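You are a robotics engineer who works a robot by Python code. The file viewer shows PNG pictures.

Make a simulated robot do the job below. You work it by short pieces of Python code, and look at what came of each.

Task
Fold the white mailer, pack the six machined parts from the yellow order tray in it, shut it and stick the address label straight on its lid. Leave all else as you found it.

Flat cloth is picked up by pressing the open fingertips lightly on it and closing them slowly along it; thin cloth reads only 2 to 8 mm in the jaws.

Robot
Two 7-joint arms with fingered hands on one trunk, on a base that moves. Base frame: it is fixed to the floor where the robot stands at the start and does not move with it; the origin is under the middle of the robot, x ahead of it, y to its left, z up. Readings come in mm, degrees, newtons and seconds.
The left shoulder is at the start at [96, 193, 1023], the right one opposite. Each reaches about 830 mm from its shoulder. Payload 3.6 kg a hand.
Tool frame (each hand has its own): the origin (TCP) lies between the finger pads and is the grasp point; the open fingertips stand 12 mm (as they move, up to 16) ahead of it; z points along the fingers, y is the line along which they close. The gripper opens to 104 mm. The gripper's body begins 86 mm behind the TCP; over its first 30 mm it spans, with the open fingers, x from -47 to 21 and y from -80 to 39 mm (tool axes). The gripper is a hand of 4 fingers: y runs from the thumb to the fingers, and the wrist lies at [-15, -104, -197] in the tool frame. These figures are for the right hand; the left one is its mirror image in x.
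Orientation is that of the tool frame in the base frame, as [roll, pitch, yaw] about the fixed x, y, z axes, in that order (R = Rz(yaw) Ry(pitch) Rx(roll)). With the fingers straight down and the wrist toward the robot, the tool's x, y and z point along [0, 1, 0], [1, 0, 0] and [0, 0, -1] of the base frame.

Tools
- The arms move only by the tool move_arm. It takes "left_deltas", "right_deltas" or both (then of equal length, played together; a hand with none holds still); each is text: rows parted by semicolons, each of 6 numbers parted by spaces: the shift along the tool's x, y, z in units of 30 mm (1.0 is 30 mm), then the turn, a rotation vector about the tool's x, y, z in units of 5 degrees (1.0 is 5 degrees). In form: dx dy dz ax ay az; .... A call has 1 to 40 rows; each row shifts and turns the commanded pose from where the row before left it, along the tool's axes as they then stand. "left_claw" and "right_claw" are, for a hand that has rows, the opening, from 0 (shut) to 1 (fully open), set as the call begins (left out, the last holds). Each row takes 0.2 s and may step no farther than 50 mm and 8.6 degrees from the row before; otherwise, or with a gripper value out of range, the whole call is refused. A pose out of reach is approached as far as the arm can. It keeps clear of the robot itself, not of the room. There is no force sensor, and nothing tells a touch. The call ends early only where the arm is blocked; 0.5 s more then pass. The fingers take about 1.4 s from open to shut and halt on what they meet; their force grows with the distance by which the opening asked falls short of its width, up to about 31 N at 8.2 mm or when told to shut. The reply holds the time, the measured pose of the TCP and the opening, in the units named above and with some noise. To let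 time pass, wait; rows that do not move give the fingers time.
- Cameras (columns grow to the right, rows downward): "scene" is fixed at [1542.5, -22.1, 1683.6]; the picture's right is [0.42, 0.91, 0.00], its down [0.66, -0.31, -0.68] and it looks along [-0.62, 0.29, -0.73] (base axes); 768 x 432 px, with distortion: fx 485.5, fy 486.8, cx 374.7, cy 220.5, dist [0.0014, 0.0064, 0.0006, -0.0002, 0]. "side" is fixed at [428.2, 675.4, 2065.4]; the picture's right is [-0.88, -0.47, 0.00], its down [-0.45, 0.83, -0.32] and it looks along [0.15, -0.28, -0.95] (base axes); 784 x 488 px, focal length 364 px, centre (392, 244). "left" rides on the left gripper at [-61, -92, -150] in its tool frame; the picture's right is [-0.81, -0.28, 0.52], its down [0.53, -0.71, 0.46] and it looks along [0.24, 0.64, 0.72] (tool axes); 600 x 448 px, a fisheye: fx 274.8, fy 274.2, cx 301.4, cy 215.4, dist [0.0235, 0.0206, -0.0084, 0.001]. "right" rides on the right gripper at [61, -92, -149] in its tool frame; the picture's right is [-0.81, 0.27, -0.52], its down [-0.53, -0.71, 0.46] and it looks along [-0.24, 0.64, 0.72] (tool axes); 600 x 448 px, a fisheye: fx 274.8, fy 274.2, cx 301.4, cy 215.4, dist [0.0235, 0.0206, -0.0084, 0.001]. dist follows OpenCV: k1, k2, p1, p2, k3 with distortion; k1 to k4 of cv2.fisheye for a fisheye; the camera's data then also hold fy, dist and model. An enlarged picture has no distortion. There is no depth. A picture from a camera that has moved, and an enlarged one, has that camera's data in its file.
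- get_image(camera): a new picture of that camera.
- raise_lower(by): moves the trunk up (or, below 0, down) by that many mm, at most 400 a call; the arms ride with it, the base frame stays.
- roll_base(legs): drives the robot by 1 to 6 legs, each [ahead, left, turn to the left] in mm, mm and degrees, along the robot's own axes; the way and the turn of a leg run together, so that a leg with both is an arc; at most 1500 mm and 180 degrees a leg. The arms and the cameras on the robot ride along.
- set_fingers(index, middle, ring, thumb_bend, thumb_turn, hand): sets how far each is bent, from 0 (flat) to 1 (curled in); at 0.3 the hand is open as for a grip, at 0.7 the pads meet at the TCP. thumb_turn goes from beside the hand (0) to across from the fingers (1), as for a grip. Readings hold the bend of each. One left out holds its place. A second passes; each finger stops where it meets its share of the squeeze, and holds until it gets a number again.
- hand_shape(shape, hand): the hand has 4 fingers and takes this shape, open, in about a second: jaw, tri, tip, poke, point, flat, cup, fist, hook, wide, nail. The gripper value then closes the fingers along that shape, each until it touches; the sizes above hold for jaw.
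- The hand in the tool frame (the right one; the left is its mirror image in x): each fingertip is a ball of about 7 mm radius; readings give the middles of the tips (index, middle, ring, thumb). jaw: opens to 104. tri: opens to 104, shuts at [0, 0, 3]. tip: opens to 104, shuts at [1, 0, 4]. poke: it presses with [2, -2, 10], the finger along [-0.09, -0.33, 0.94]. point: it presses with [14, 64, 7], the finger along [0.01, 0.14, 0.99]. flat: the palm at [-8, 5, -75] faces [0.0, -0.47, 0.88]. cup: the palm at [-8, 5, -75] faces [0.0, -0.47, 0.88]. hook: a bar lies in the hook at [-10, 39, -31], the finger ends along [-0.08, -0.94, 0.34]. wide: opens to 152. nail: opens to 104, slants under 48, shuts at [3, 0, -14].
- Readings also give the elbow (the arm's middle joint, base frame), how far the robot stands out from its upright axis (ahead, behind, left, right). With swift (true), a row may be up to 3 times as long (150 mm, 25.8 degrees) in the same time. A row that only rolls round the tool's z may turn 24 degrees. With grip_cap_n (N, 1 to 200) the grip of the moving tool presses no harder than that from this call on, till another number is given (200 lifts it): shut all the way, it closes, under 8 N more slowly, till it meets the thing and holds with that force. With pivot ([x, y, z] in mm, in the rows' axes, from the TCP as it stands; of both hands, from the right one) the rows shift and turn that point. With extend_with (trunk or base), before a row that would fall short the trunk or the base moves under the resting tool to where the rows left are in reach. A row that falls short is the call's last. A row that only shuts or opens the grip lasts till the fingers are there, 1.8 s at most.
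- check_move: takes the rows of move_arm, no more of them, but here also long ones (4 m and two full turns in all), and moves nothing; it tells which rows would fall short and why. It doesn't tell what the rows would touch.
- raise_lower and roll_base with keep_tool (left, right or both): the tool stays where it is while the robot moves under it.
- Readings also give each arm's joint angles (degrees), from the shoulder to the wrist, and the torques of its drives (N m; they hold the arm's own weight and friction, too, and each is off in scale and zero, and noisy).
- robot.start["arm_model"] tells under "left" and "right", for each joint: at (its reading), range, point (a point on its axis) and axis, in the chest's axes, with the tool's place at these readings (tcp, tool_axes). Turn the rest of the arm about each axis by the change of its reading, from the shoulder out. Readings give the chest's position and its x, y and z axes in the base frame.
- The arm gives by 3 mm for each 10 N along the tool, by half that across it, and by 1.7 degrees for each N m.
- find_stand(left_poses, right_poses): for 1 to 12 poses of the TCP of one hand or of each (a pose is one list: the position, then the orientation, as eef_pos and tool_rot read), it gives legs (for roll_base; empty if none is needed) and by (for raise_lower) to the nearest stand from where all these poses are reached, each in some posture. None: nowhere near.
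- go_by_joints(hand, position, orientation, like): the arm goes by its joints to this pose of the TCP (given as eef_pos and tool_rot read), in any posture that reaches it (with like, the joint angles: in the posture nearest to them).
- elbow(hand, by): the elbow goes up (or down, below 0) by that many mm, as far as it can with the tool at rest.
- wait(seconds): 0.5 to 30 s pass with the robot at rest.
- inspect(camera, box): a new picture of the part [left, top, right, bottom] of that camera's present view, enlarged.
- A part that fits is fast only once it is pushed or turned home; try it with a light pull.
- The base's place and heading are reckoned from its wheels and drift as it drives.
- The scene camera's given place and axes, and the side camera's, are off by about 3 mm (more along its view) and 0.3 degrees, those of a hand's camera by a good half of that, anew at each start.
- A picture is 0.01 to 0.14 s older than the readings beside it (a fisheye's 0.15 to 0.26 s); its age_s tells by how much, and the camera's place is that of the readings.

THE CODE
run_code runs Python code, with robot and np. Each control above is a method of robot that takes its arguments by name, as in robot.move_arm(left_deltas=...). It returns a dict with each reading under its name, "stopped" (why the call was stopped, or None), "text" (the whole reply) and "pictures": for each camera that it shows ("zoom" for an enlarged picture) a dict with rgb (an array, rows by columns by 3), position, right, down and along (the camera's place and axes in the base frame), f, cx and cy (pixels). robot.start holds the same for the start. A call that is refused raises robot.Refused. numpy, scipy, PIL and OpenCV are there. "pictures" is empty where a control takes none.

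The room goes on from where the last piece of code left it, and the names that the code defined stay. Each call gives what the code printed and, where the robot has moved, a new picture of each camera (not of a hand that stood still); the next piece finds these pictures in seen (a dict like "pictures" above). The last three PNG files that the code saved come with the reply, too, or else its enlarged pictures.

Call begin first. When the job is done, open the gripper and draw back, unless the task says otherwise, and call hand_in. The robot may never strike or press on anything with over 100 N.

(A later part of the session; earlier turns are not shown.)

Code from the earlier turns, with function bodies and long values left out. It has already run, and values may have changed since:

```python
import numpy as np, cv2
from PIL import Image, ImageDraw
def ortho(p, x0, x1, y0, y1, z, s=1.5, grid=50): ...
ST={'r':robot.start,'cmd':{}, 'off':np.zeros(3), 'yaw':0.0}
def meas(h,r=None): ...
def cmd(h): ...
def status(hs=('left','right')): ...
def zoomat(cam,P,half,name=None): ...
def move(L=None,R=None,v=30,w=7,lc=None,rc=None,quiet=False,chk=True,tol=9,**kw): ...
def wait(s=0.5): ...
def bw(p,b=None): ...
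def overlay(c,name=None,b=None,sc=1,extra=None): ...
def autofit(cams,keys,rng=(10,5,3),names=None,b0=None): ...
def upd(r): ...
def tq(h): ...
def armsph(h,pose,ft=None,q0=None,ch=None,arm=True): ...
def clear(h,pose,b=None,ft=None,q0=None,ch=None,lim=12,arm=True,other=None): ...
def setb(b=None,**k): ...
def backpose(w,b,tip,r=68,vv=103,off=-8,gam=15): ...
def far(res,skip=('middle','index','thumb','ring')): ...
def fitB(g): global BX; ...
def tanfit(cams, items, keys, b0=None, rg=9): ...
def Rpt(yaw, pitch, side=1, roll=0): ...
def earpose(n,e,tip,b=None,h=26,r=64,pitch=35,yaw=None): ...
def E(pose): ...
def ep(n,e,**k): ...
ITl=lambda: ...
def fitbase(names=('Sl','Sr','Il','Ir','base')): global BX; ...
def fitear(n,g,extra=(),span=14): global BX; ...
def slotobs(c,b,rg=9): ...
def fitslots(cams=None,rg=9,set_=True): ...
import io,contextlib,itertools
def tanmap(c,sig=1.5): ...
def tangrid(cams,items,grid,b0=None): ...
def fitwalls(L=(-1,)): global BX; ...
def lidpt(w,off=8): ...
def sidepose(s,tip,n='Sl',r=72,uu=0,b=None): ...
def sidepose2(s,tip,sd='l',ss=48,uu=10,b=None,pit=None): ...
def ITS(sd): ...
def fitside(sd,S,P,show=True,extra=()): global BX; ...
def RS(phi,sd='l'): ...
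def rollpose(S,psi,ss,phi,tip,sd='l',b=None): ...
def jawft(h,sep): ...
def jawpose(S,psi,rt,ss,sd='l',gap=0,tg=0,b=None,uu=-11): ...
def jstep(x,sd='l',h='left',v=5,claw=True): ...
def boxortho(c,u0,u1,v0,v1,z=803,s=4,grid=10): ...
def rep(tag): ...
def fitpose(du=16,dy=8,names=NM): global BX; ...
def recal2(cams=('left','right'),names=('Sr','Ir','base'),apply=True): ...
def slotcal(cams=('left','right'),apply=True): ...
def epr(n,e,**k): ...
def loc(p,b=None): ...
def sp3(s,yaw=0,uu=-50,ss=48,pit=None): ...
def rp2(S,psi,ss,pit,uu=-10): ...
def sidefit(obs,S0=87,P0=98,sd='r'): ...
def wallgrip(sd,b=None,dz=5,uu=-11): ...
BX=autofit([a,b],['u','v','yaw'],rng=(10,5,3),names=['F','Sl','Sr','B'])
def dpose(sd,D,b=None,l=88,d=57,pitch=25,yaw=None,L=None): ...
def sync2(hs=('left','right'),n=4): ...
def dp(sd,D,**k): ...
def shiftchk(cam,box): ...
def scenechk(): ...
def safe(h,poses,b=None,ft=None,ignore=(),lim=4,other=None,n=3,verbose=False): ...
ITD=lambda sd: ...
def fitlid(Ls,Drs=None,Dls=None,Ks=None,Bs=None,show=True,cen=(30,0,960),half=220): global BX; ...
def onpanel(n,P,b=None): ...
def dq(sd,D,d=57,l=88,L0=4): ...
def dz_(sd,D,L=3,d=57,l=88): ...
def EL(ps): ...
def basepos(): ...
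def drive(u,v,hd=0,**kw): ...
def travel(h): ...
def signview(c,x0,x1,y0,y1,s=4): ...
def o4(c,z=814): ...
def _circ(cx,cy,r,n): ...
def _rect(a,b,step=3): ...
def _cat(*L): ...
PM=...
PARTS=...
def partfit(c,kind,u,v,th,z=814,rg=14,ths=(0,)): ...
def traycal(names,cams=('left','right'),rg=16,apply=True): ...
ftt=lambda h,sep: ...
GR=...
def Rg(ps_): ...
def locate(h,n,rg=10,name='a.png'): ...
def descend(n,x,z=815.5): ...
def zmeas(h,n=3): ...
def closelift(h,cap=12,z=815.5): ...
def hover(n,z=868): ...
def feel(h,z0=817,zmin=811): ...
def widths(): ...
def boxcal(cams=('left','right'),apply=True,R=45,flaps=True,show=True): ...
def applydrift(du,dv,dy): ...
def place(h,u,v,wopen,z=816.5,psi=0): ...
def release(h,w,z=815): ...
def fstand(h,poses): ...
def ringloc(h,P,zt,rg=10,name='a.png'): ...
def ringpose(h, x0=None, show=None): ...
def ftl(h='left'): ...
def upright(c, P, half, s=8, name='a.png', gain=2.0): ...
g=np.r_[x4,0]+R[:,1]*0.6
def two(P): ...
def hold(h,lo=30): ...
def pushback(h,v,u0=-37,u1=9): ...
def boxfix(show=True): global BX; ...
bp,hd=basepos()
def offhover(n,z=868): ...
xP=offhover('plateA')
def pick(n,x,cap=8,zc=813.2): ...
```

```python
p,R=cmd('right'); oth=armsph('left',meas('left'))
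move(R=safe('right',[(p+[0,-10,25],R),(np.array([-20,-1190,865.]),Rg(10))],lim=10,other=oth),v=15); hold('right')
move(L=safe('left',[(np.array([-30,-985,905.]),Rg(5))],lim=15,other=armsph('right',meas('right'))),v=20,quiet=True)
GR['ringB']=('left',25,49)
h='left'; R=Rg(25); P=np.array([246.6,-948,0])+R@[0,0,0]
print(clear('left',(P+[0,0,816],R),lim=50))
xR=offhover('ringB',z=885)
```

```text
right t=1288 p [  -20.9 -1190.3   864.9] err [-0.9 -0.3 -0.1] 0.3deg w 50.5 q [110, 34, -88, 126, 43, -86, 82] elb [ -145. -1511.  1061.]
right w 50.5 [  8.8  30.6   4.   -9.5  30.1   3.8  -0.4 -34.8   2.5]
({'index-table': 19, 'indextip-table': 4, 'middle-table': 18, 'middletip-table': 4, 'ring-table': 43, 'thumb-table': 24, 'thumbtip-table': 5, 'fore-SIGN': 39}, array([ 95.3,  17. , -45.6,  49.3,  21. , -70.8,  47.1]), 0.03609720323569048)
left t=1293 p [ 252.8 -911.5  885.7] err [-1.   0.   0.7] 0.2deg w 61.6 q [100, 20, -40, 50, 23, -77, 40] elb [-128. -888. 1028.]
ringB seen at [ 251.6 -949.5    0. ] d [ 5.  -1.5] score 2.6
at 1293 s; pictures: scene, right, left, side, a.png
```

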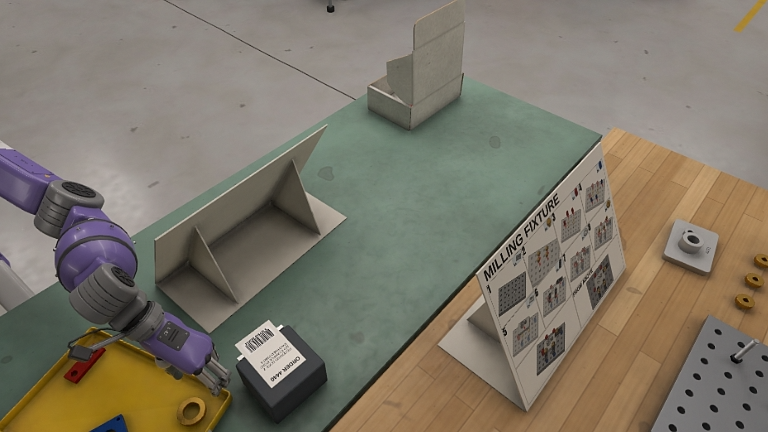

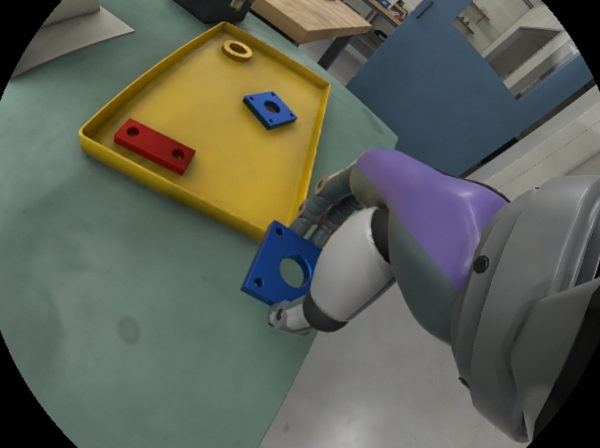

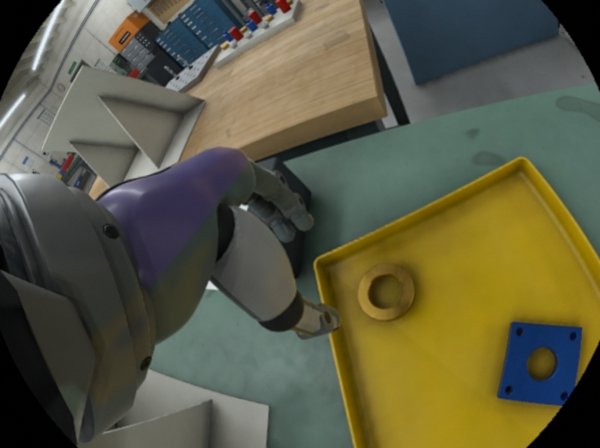

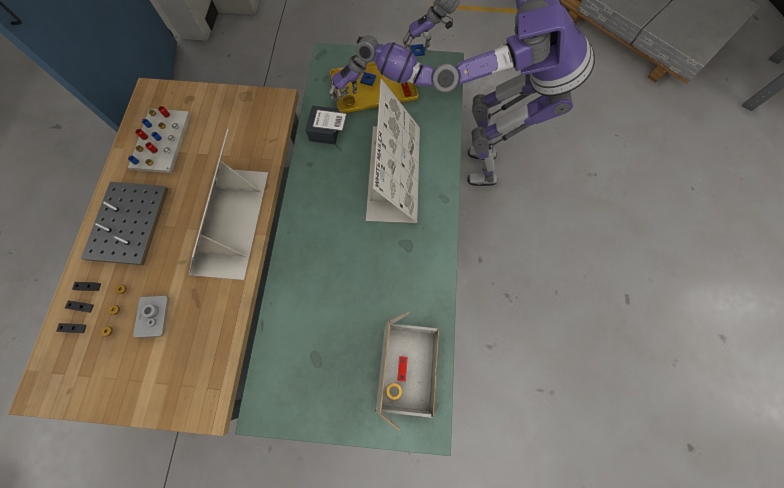

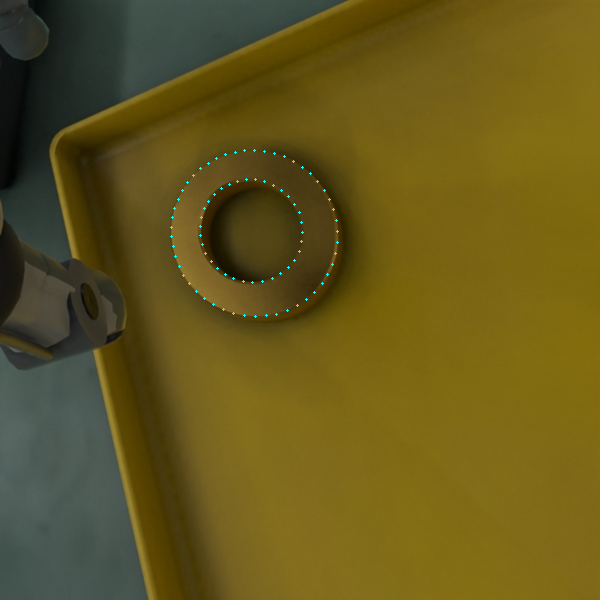

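```python
import inspect as _i
print(PARTS); print(GR); print(xR)
status()
```

```text
{'barA': ['bar', 14.6, -1031.1, 19.3], 'barB': ['bar', 275, -1055.5, 45.5], 'plateA': ['plate', 96, -984.6, 31.4], 'plateB': ['plate', 179, -1067, -13.8], 'ringA': ['ring', 82.2, -1100.3, 0], 'ringB': ['ring', 246.6, -948, 0]}
{'barB': ('left', 45.5, 25), 'ringA': ('right', 40, 49), 'ringB': ('left', 25, 49), 'plateA': ('right', 31.4, 55), 'plateB': ('left', -13.8, 55), 'barA': ('right', 19.3, 25)}
[ 251.6 -949.5    0. ]
left t=1293 p [ 252.8 -911.5  885.7] err [-1.   0.   0.7] 0.2deg w 61.6 q [100, 20, -40, 50, 23, -77, 40] elb [-128. -888. 1028.]
right t=1293 p [  -20.5 -1190.4   864.9] err [-0.5 -0.4 -0.1] 0.3deg w 50.5 q [111, 34, -89, 125, 43, -85, 82] elb [ -143. -1511.  1062.]
at 1293 s; pictures: none, as the robot has not moved
```

```python
pick('ringB',xR); status()
```

```text
down [  2.5  -0.9 820.5] [ -9.5  38.6   3.7   8.8  39.7   3.    0.  -38.7   2.6] dtq [-3.  -0.  -0.4 -1.6  0.7 -0.5 -0.1]
closed 45.4 [ -8.4  27.5   3.6   9.4  31.3   2.8   0.  -27.9   3.4]
left w 45.2 [ -8.4  27.5   3.6   9.4  31.3   2.8   0.  -27.9   3.4]
left w 45.2 [ -8.4  27.5   3.6   9.4  31.3   2.8   0.  -27.9   3.4]
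left w 42.7 [ -8.1  28.3   3.8   8.8  32.3   4.1   0.  -27.9   3.4]
left t=1318 p [ 252.7 -948.9  840.1] err [0.6 0.3 2.1] 0.3deg w 42.7 q [97, 16, -43, 49, 20, -73, 45] elb [-128. -909. 1005.]
right t=1318 p [  -19.5 -1191.3   866.1] err [ 0.5 -1.3  1.1] 0.3deg w 50.5 q [111, 34, -89, 125, 43, -85, 82] elb [ -143. -1511.  1060.]
at 1318 s; pictures: scene, left, side, a.png
```

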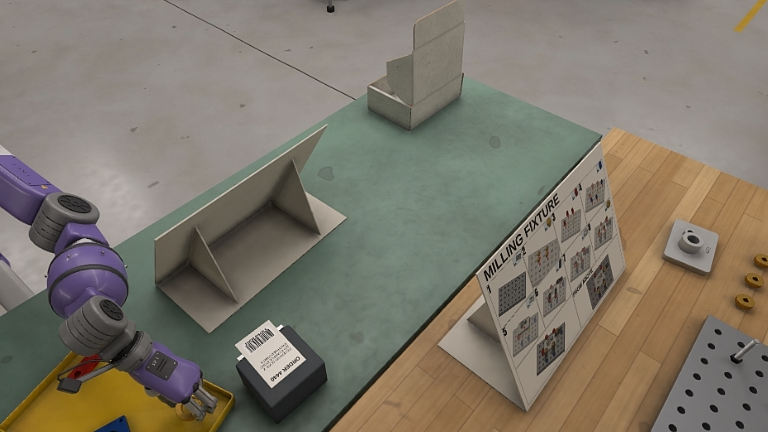

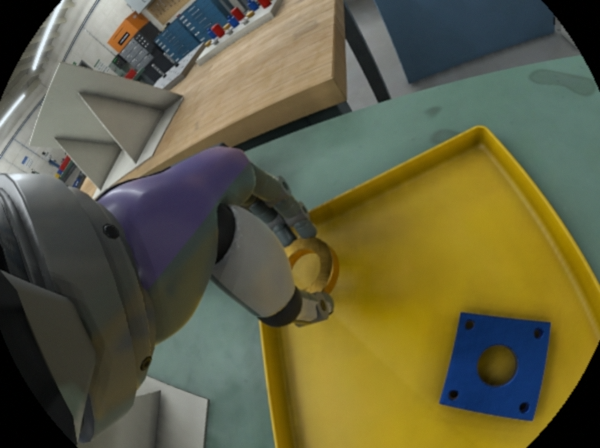

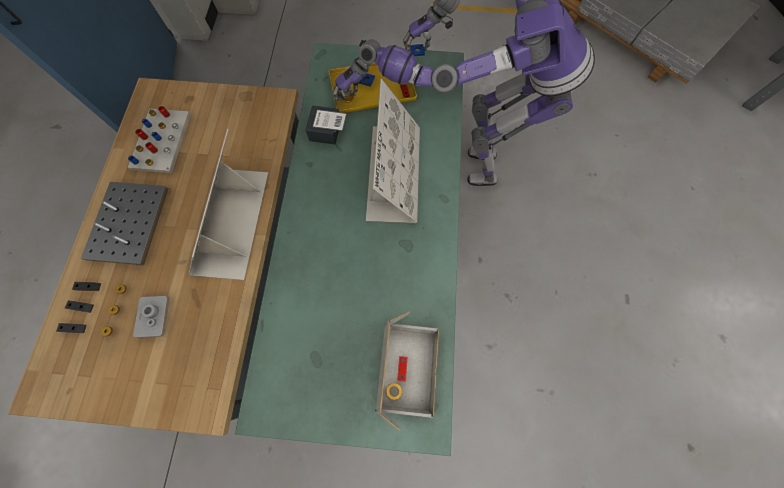

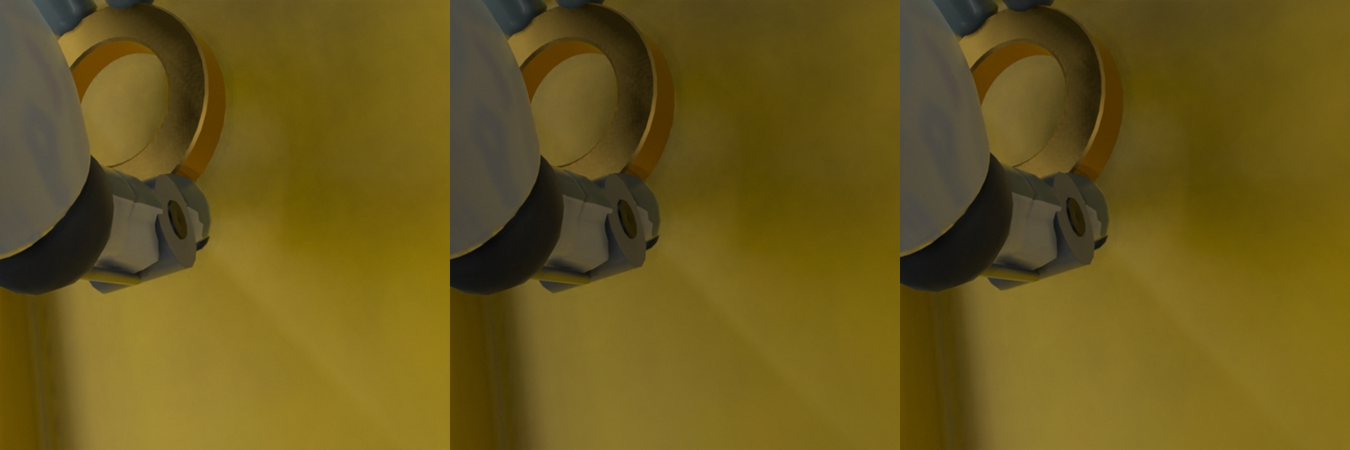

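```python
R=cmd('left')[1]
move(L=safe('left',[(np.array([200,-975,838.]),R),(np.array([150,-980,838.]),R)],lim=8,other=armsph('right',meas('right'))),v=10)
print(ST['r']['left_grip_width'],ftl('left'))
move(L=[(np.array([150,-980,822.]),R)],v=4); move(L=[(np.array([150,-980,815.5]),R)],v=2); wait(0.5); status()
move(L=[(np.array([150,-980,815.5]),R)]*4,lc=60/104,quiet=True); wait(0.6)
move(L=[(np.array([150,-980,860.]),R)],v=8)
PARTS['ringB']=['ring',147,-974,0]
xR=offhover('ringB'); status()
```

```text
left t=1320 p [ 149.5 -979.6  837.4] err [-0.5  0.4 -0.6] 0.3deg w 42.7 q [82, 27, -43, 88, 19, -92, 57] elb [-179. -849.  948.]
42.7 [ -8.1  28.3   3.8   8.8  32.3   4.1   0.  -27.9   3.4]
left t=1322 p [ 150.5 -979.4  822.4] err [0.5 0.6 0.4] 0.2deg w 42.7 q [81, 26, -43, 87, 18, -90, 58] elb [-180. -857.  944.]
left t=1323 p [ 151.5 -980.2  816.1] err [ 1.5 -0.2  0.6] 0.3deg w 42.7 q [80, 26, -43, 87, 18, -90, 58] elb [-185. -853.  940.]
left t=1323 p [ 151.5 -980.2  816.1] err [ 1.5 -0.2  0.6] 0.3deg w 42.7 q [80, 26, -43, 87, 17, -90, 58] elb [-185. -853.  940.]
right t=1323 p [  -19.6 -1191.4   866.2] err [ 0.4 -1.4  1.2] 0.3deg w 50.5 q [111, 34, -89, 125, 43, -85, 82] elb [ -143. -1513.  1064.]
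left t=1327 p [ 149.9 -979.5  862. ] err [-0.1  0.5  2. ] 0.3deg w 61.2 q [85, 27, -42, 89, 20, -95, 57] elb [-171. -851.  958.]
left t=1329 p [ 156.2 -937.6  868.7] err [ 2.  -0.   0.7] 0.3deg w 62.4 q [85, 31, -39, 88, 23, -93, 52] elb [-179. -833.  965.]
ringB seen at [ 150.5 -976.     0. ] d [ 3.5 -2. ] score 2.4
left t=1329 p [ 156.2 -937.6  868.7] err [ 2.  -0.   0.7] 0.3deg w 62.4 q [85, 31, -39, 88, 23, -93, 52] elb [-179. -833.  965.]
right t=1329 p [  -19.6 -1191.4   866.2] err [ 0.4 -1.4  1.2] 0.3deg w 50.5 q [111, 34, -89, 125, 43, -85, 82] elb [ -143. -1513.  1064.]
at 1329 s; pictures: scene, left, side, a.png
```

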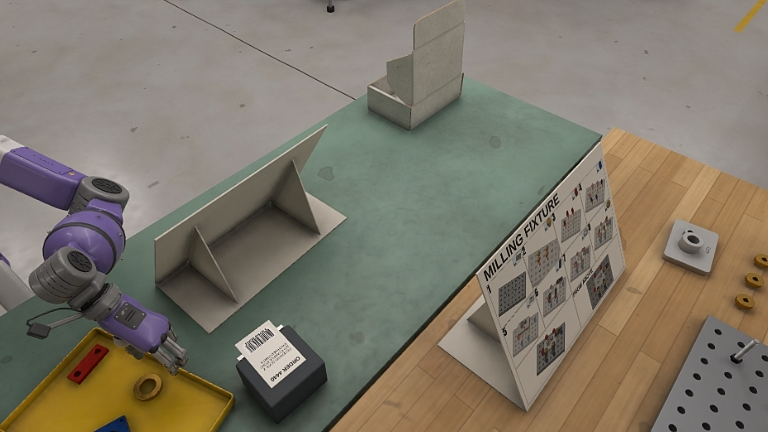

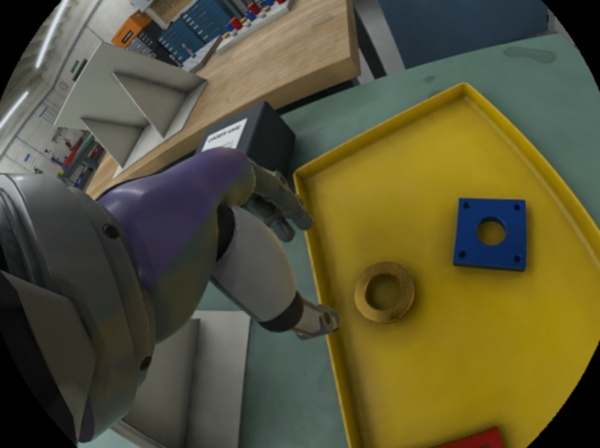

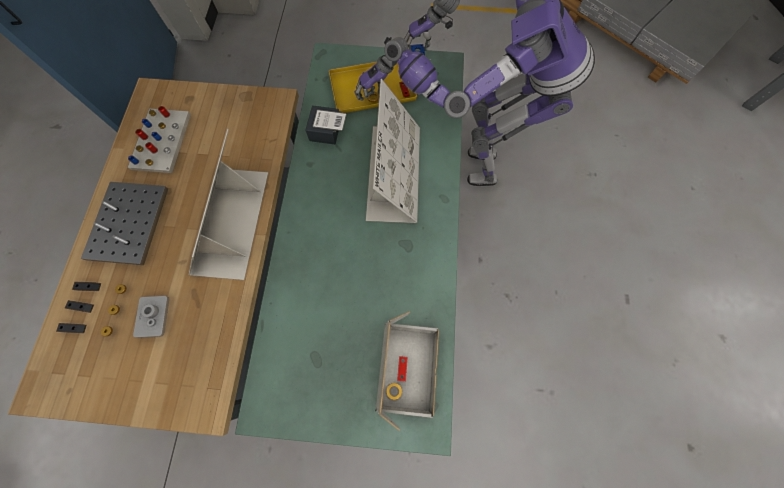

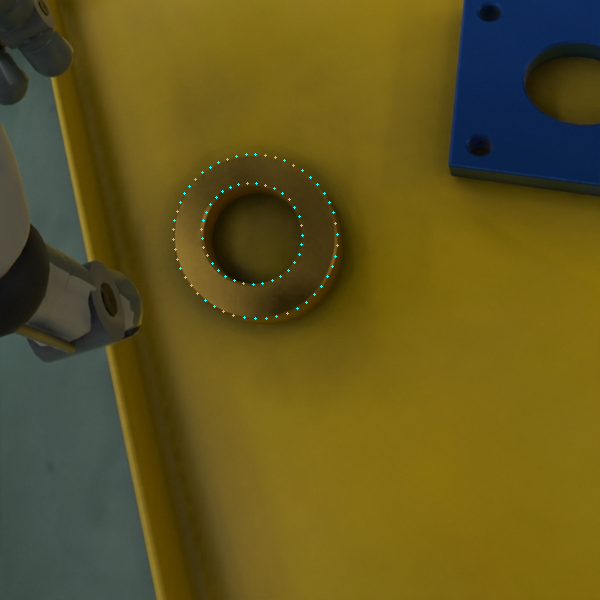

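```python
x=xR.copy(); x[:2]+=1.2*Rg(25)[:2,0]
pick('ringB',x); status()
def ringin(h):
    f=np.array(ST['r'][h+'_fingertips'])[[0,1,3],:2]
    A=2*(f[1:]-f[0]); b=(f[1:]**2).sum(1)-(f[0]**2).sum(); c=np.linalg.solve(A,b); print('centre',c,'r',np.linalg.norm(f[0]-c))
ringin('left')
```

```text
down [  0.9   0.4 816. ] [ -8.5  38.    3.2   8.6  37.2   3.9   0.  -38.7   2.7] dtq [-1.   0.  -0.7 -0.6  0.4 -0.2  0. ]
closed 42.0 [ -8.9  27.1   4.6   9.4  26.7   3.2   0.  -31.7   3.3]
left w 41.6 [ -9.2  26.2   3.8   9.4  26.7   3.2   0.1 -31.8   3.3]
left w 0.0 [-8.3  3.3  3.7  8.2  2.5  4.  -0.8 -4.8  1.4]
Traceback (most recent call last):
  File "code194", line 2, in <module>
    pick('ringB',x); status()
    ~~~~^^^^^^^^^^^
  File "code189", line 10, in pick
    move(**{H:[(p+[0,0,30],R),(p,R)]*3+[(p+[-15,0,3],R),(p+[12,0,3],R)]*2+[(p+[0,-25,3],R),(p+[0,3,3],R)]*2+[(p,R)]},v=35,quiet=True); hold(h,w*0.6); ims.append(ringpose(h)[0]['rgb'])
                                                                                                                                       ~~~~^^^^^^^^^
  File "code181", line 3, in hold
    if w<lo: raise RuntimeError('lost it')
             ^^^^^^^^^^^^^^^^^^^^^^^^^^^^^
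RuntimeError: lost it
at 1342 s; pictures: scene, left, side, 2235_zoom.png
```

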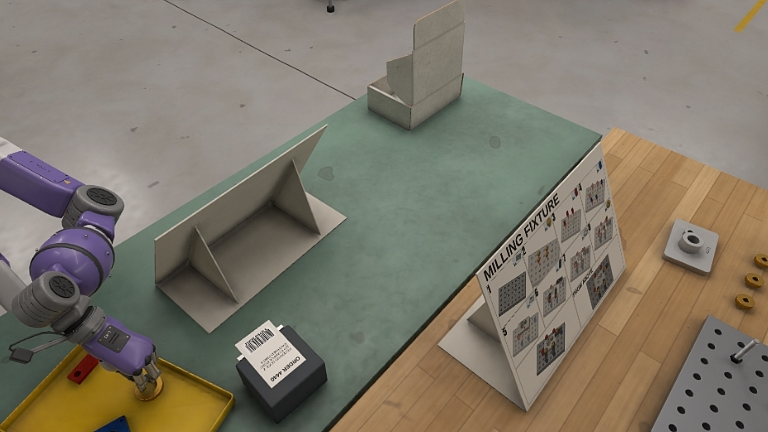

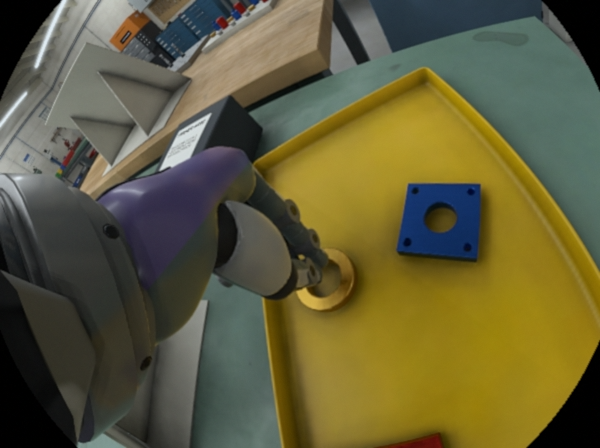

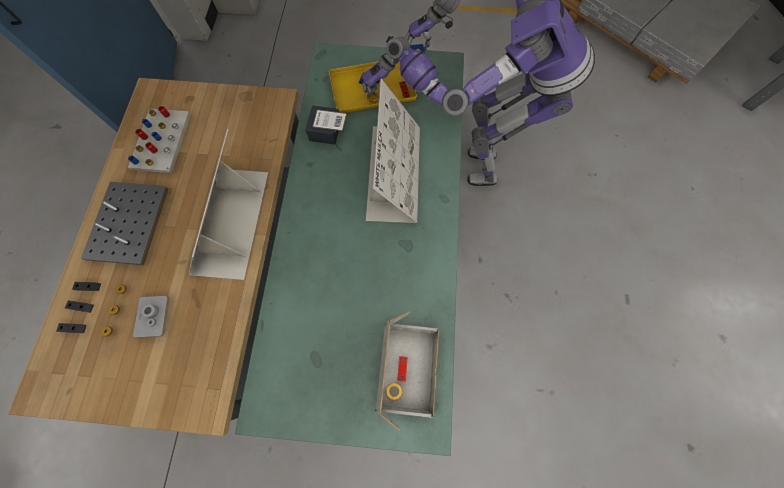

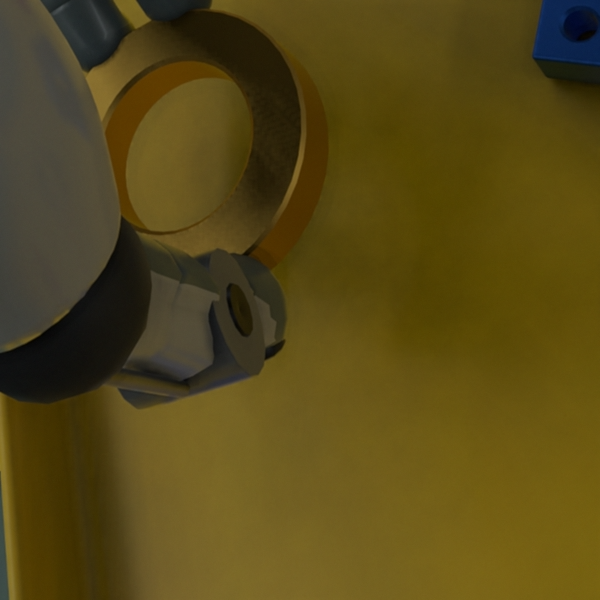

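```python
R=cmd('left')[1]; p=cmd('left')[0]
move(L=[(np.r_[p[:2],875.],R)],v=12,quiet=True)
move(R=[(np.array([-60,-1212,865.]),cmd('right')[1])],v=8,quiet=True); hold('right',40)
PARTS['ringB']=['ring',150,-975,0]
h='left'; P=np.array([150,-975,0])+R@[30,22,0]
move(L=[(P+[0,0,868],R)],lc=62/104,v=15,grip_cap_n=200,quiet=True)
xR=locate('left','ringB',rg=22); xA=locate('left','barA',name='b.png'); print({k:(v[0].min(0),v[0].max(0)) for k,v in PM.items()}); status()
```

```text
right w 50.2 [  8.8  30.6   4.   -9.   31.8   4.4   1.  -35.1   2.6]
ringB seen at [ 152.5 -975.     0. ] d [2.5 0. ] score 2.5
barA seen at [   22.1 -1026.1    18.3] d [7.5 5. ] score 2.1
{'bar': (array([-12.4, -37.2]), array([12.4, 37.2])), 'plate': (array([-27.4, -27.4]), array([27.4, 27.4])), 'ring': (array([-24.5, -24.5]), array([24.5, 24.5]))}
left t=1346 p [ 158.  -938.9  868.4] err [ 0.8 -0.4  0.4] 0.2deg w 59.3 q [85, 30, -39, 88, 23, -93, 53] elb [-181. -830.  966.]
right t=1346 p [  -59.8 -1213.5   865.7] err [ 0.2 -1.5  0.7] 0.3deg w 50.0 q [109, 39, -89, 135, 41, -89, 85] elb [ -161. -1536.  1063.]
at 1346 s; pictures: scene, right, left, side, a.png, b.png
```

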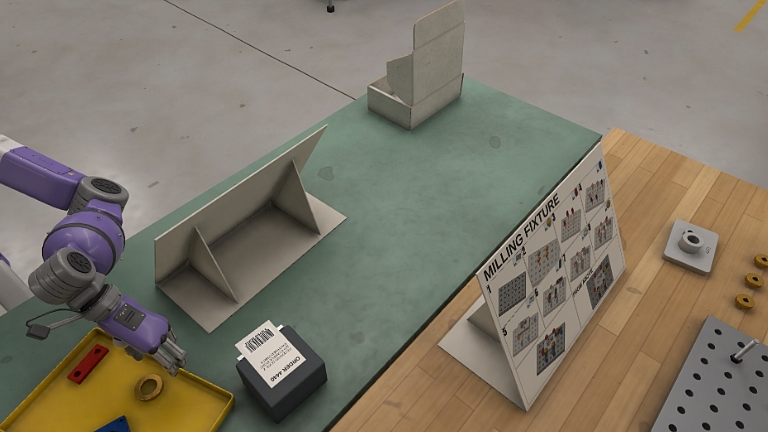

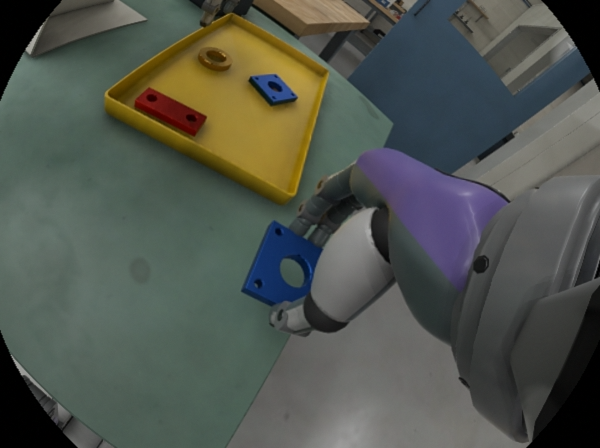

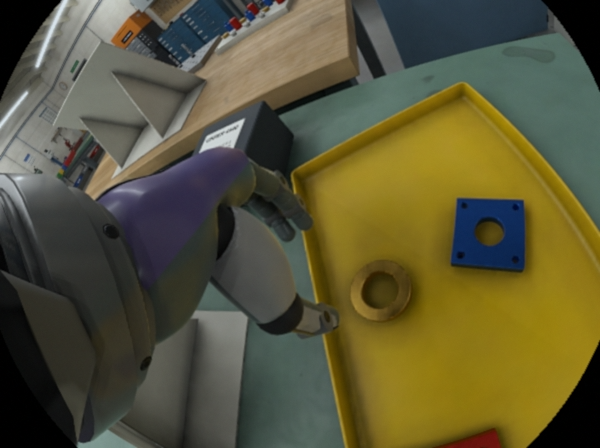

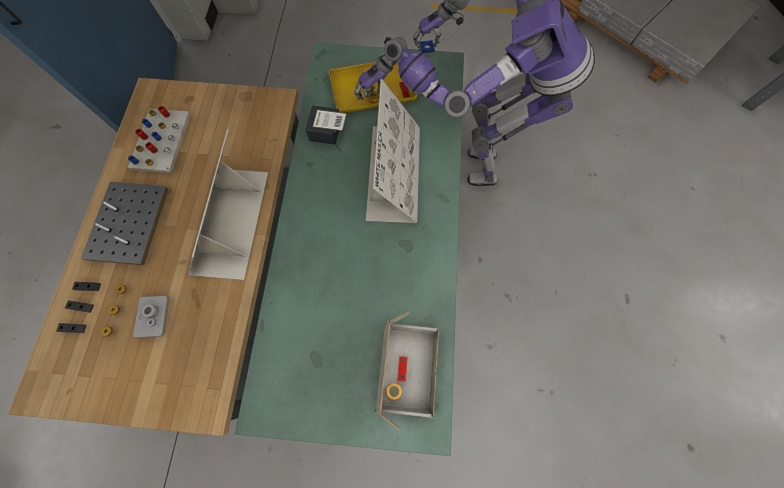

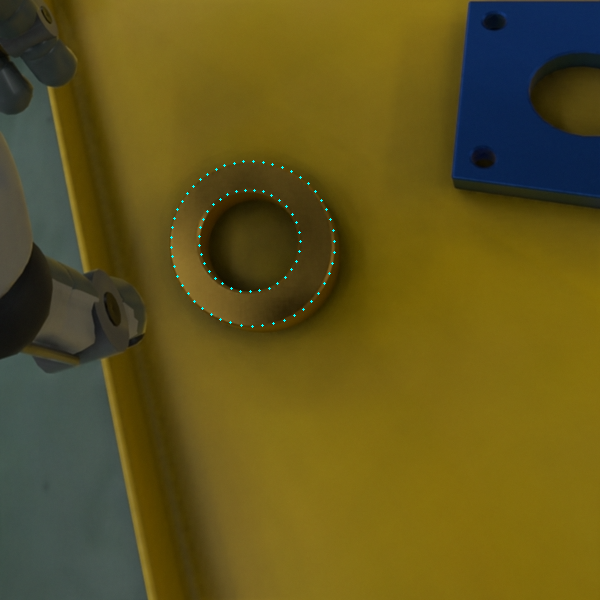

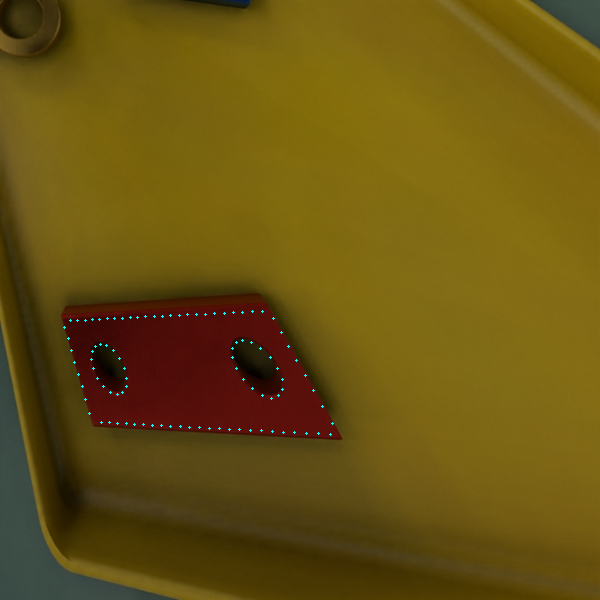

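```python
a=zoomat('left',[20,-1020,814],110); b=zoomat('right',[20,-1020,814],110)
for z in (804,822):
    I=np.hstack([np.array(ortho(c,-70,90,-1110,-930,z,3,20)) for c in (a,b)]); Image.fromarray(I).save('o%d.png'%z)
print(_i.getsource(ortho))
```

```text
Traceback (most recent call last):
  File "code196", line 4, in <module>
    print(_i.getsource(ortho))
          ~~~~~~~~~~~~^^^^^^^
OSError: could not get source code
at 1346 s; pictures: o804.png, o822.png
```

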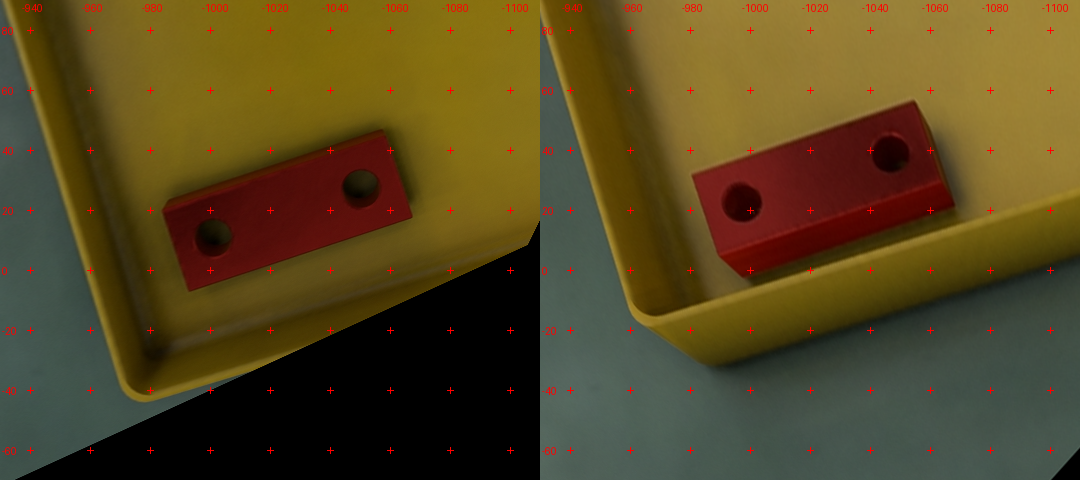

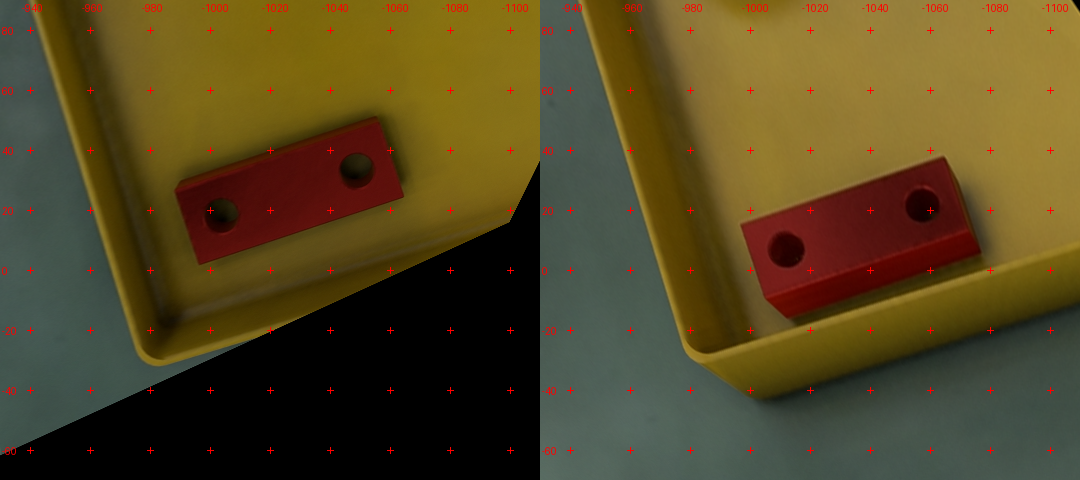

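```python
GR['barA']=('left',18.5,23); PARTS['barA']=['bar',21,-1027,18.5]
xA=offhover('barA',z=872); status(); hold('right',40)
```

```text
left t=1348 p [  32.  -991.8  873.2] err [-0.4 -0.2  1.2] 0.2deg w 34.7 q [74, 37, -40, 121, 25, -107, 63] elb [-224. -802.  937.]
barA seen at [   22.  -1027.     19.5] d [1. 0.] score 2.5
left t=1348 p [  32.  -991.8  873.2] err [-0.4 -0.2  1.2] 0.2deg w 34.7 q [74, 37, -40, 121, 25, -107, 63] elb [-224. -802.  937.]
right t=1348 p [  -59.8 -1213.5   865.8] err [ 0.2 -1.5  0.8] 0.3deg w 50.0 q [110, 39, -89, 135, 41, -89, 85] elb [ -160. -1537.  1056.]
right w 50.0 [  8.8  30.6   4.   -8.3  31.8   3.5  -0.3 -35.4   3.1]
at 1349 s; pictures: scene, left, side, a.png
```

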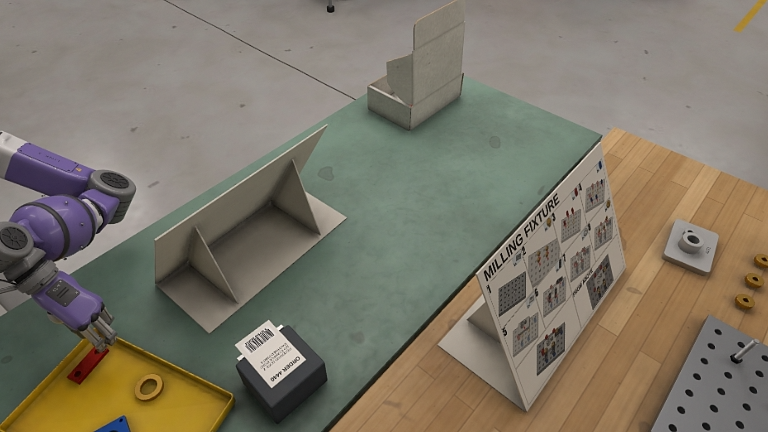

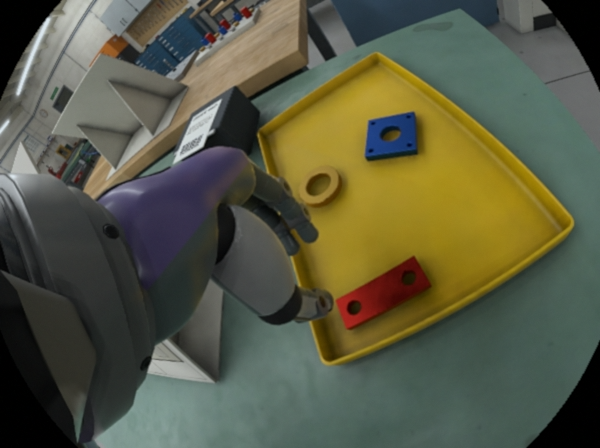

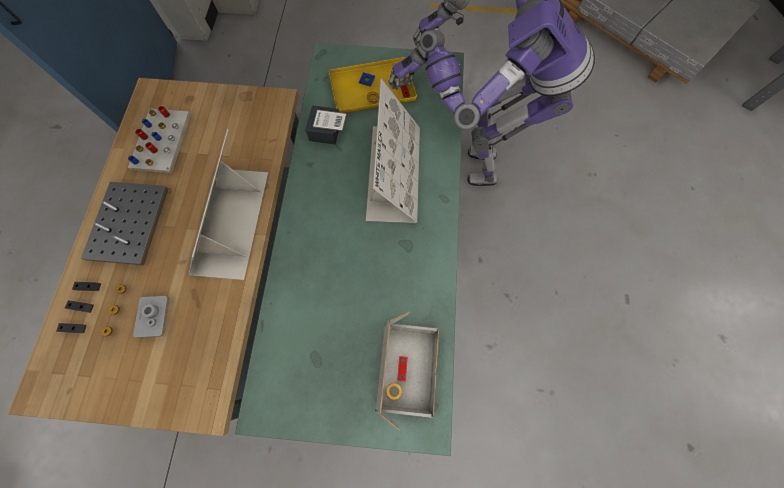

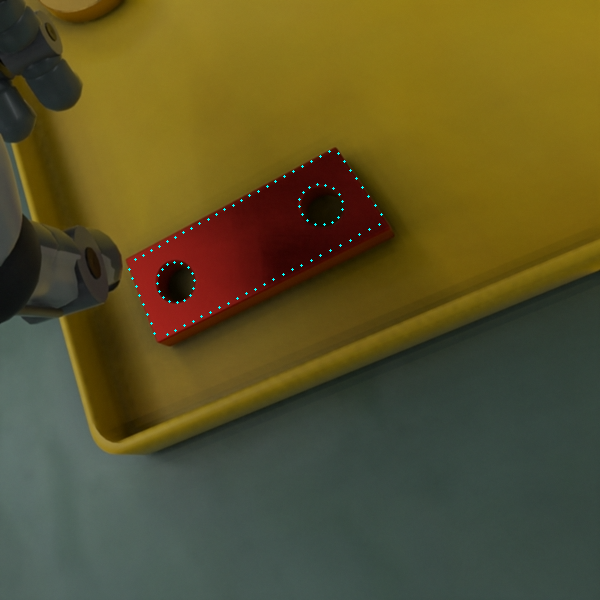

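```python
def grab(h,g,R,zc=813.2,cap=8,zl=830,pre=855):
    H=h[0].upper(); o='left' if h=='right' else 'right'; g=np.array([g[0],g[1],0.])
    move(**{H:safe(h,[(g+[0,0,pre],R),(g+[0,0,zc+17],R)],lim=8,other=armsph(o,meas(o)))},v=10,quiet=True); t0=tq(h)
    move(**{H:[(g+[0,0,zc+4],R)]},v=3,quiet=True); m1=meas(h)[0]-g; t1=tq(h); move(**{H:[(g+[0,0,zc],R)]},v=2,quiet=True); wait(0.6)
    print('pre',m1,'dtq',t1-t0,'down',meas(h)[0]-g,ftl(h),'dtq',tq(h)-t1)
    move(**{H:[(g+[0,0,zc],R)]*4,h[0]+'c':0.0},grip_cap_n=cap,quiet=True); wait(1.2); print('closed',ST['r'][h+'_grip_width'],ftl(h))
    move(**{H:[(g+[0,0,zc+8],R)]},v=2,quiet=True); move(**{H:[(g+[0,0,zl],R)]},v=4,quiet=True)
R=Rg(19.5)
grab('left',xA[:2]+2*R[:2,1],R,zc=813.5,zl=826); hold('left',12)
move(L=[(np.array([95,-1025,826.]),R)],v=8,quiet=True); hold('left',12)
move(L=[(np.array([95,-1025,815.]),R)],v=3,quiet=True); move(L=[(np.array([95,-1025,815.]),R)]*4,lc=36/104,quiet=True); wait(0.5)
move(L=[(np.array([95,-1025,845.]),R)],v=8,quiet=True)
PARTS['barA']=['bar',94,-1025.5,19.5]; xA=offhover('barA',z=872)
GR['ringB']=('left',19.5,49); PARTS['ringB']=['ring',152,-975,0]
P=np.array([152,-975,0])+R@[30,22,0]; move(L=[(P+[0,0,868],R)],lc=62/104,v=15,grip_cap_n=200,quiet=True); wait(0.5); xR=locate('left','ringB',name='b.png')
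```

```text
pre [ -1.   -1.4 818.9] dtq [-0.3 -0.4 -0.4  0.1 -0.  -0.1  0. ] down [  1.1  -0.8 815.3] [ -9.6  23.8   4.4   9.3  25.1   3.3  -0.5 -25.8   3.1] dtq [-0.9 -0.3 -0.5 -0.8  0.2 -0.1 -0.1]
closed 21.8 [ -9.2  18.6   4.    7.9  18.    4.4   0.8 -21.1   3.6]
left w 21.5 [ -9.2  18.6   4.    7.9  18.    4.4   0.8 -21.1   3.6]
left w 21.5 [ -9.2  18.6   4.    7.9  18.    4.4   0.8 -21.1   3.6]
left t=1365 p [ 105.1 -990.6  874.1] err [-0.3 -0.5  2.1] 0.4deg w 34.0 q [81, 31, -41, 103, 24, -99, 56] elb [-189. -829.  954.]
barA seen at [   93.5 -1026.     19.5] d [-0.5 -0.5] score 2.5
ringB seen at [ 154.  -973.5    0. ] d [2.  1.5] score 2.6
at 1368 s; pictures: scene, left, side, a.png, b.png
```

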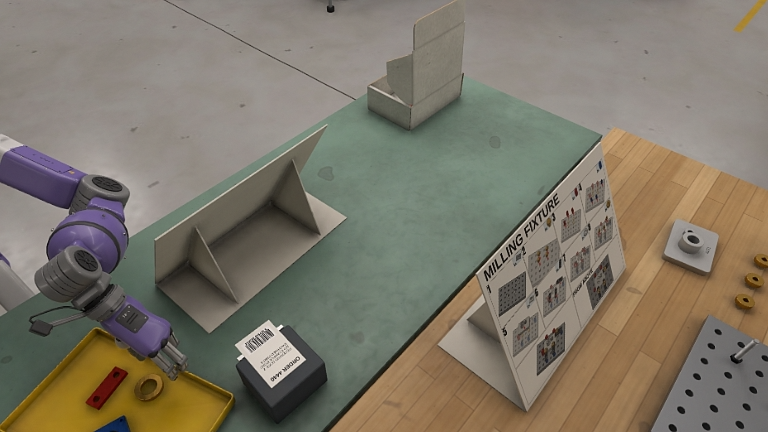

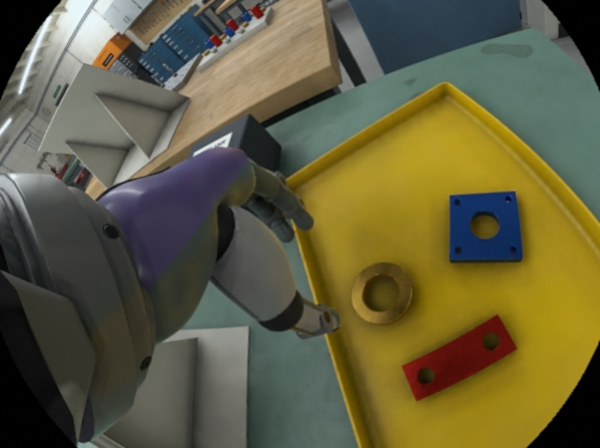

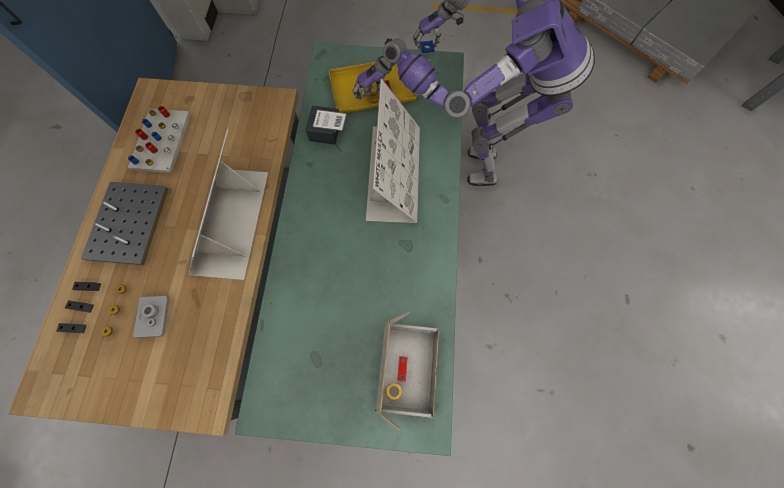

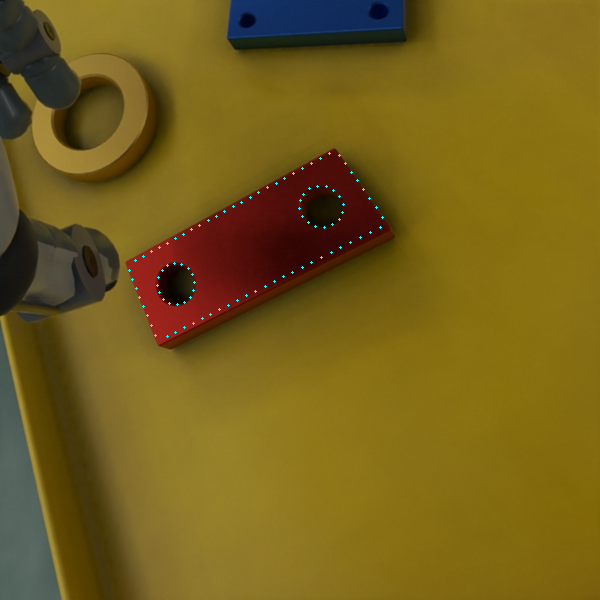

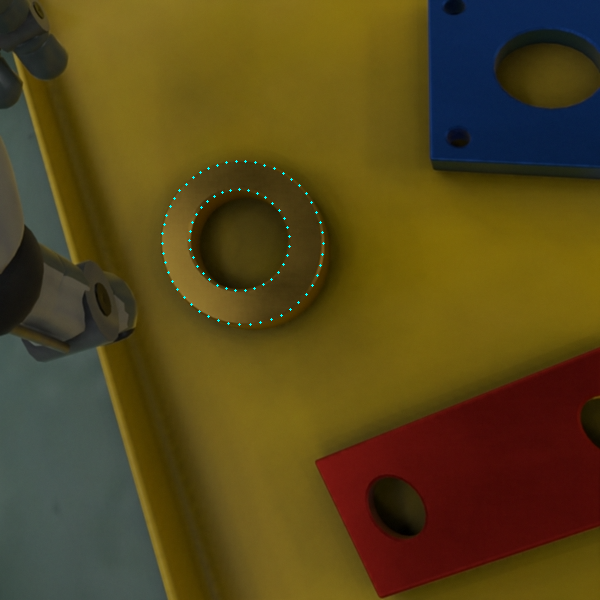

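```python
R=Rg(19.5)
grab('left',np.array([153.3,-974])-1.0*R[:2,1],R,zc=812.8,zl=830); hold('left',30); ringin('left')
g=np.array([94.5,-1025.5,0])+1.5*R[:,1]
move(L=[(g+[0,0,830],R)],v=8,quiet=True); hold('left',30)
move(L=[(g+[0,0,824.5],R)],v=2,quiet=True); wait(0.5); print(meas('left')[0]-g)
move(L=[(g+[0,0,824.5],R)]*4,lc=61/104,quiet=True); wait(0.6)
move(L=[(g+[0,0,850],R)],v=7,quiet=True)
P=g+R@[30,22,0]; move(L=[(P+[0,0,878],R)],v=15,quiet=True); wait(0.5)
xr=ringloc('left',np.array([94,-1026.]),824)
```

```text
pre [  0.3   0.6 817.2] dtq [-0.6 -0.2 -0.4  0.2  0.  -0.1 -0. ] down [  1.5  -0.8 815. ] [ -8.7  38.2   3.9   9.   38.    4.   -0.1 -38.7   2.6] dtq [-2.2  0.9 -1.3 -0.8  0.5 -0.2  0. ]
closed 41.8 [ -9.2  25.9   3.9   8.7  27.3   4.3   0.  -32.5   3.4]
left w 41.6 [ -9.2  25.9   3.9   8.2  28.    4.4   0.  -30.9   3.7]
Traceback (most recent call last):
  File "code199", line 2, in <module>
    grab('left',np.array([153.3,-974])-1.0*R[:2,1],R,zc=812.8,zl=830); hold('left',30); ringin('left')
                                                                                        ^^^^^^
NameError: name 'ringin' is not defined
at 1377 s; pictures: scene, left, side
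```

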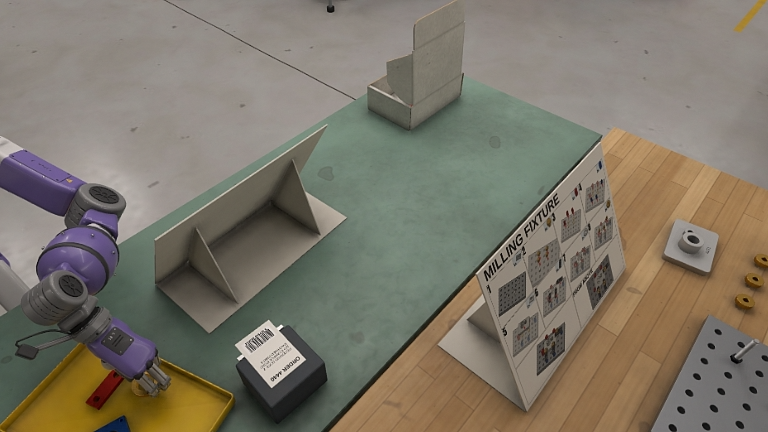

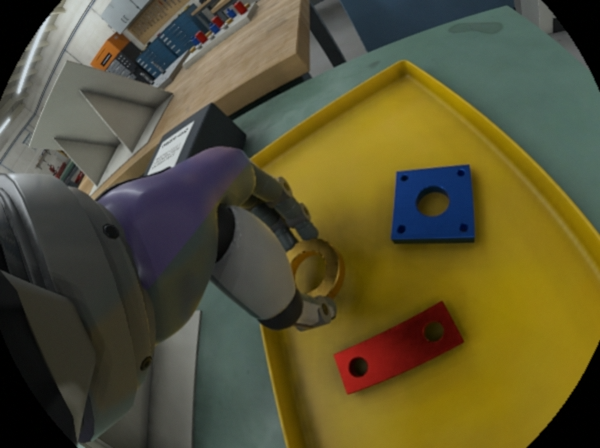

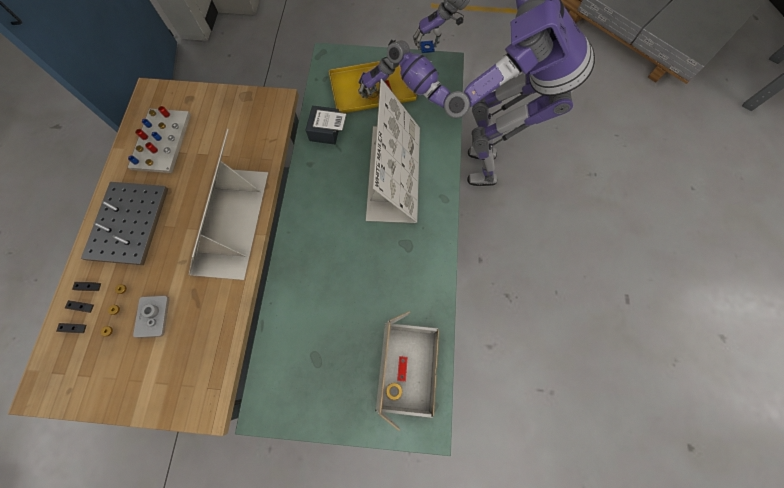

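```python
def ringin(h):
    f=np.array(ST['r'][h+'_fingertips'])[[0,1,3],:2]
    A=2*(f[1:]-f[0]); b=(f[1:]**2).sum(1)-(f[0]**2).sum(); c=np.linalg.solve(A,b); print('centre',c,'r',np.linalg.norm(f[0]-c))
ringin('left')
g=np.array([94.5,-1025.5,0])+1.5*R[:,1]
move(L=[(g+[0,0,830],R)],v=8,quiet=True); hold('left',30)
move(L=[(g+[0,0,824.5],R)],v=2,quiet=True); wait(0.5); print(meas('left')[0]-g)
move(L=[(g+[0,0,824.5],R)]*4,lc=61/104,quiet=True); wait(0.6)
move(L=[(g+[0,0,850],R)],v=7,quiet=True)
P=g+R@[30,22,0]; move(L=[(P+[0,0,878],R)],v=15,quiet=True); wait(0.5)
xr=ringloc('left',np.array([94,-1026.]),824)
```

```text
centre [ 2.9 -1.3] r 29.758393708745526
left w 41.7 [ -9.2  25.9   3.9   9.3  26.8   4.1  -0.9 -31.6   3.4]
[  0.4  -1.8 825.3]
ring at [   94.5 -1026.5] d [ 0.5 -0.5] score 3.1
at 1386 s; pictures: scene, left, side, a.png
```

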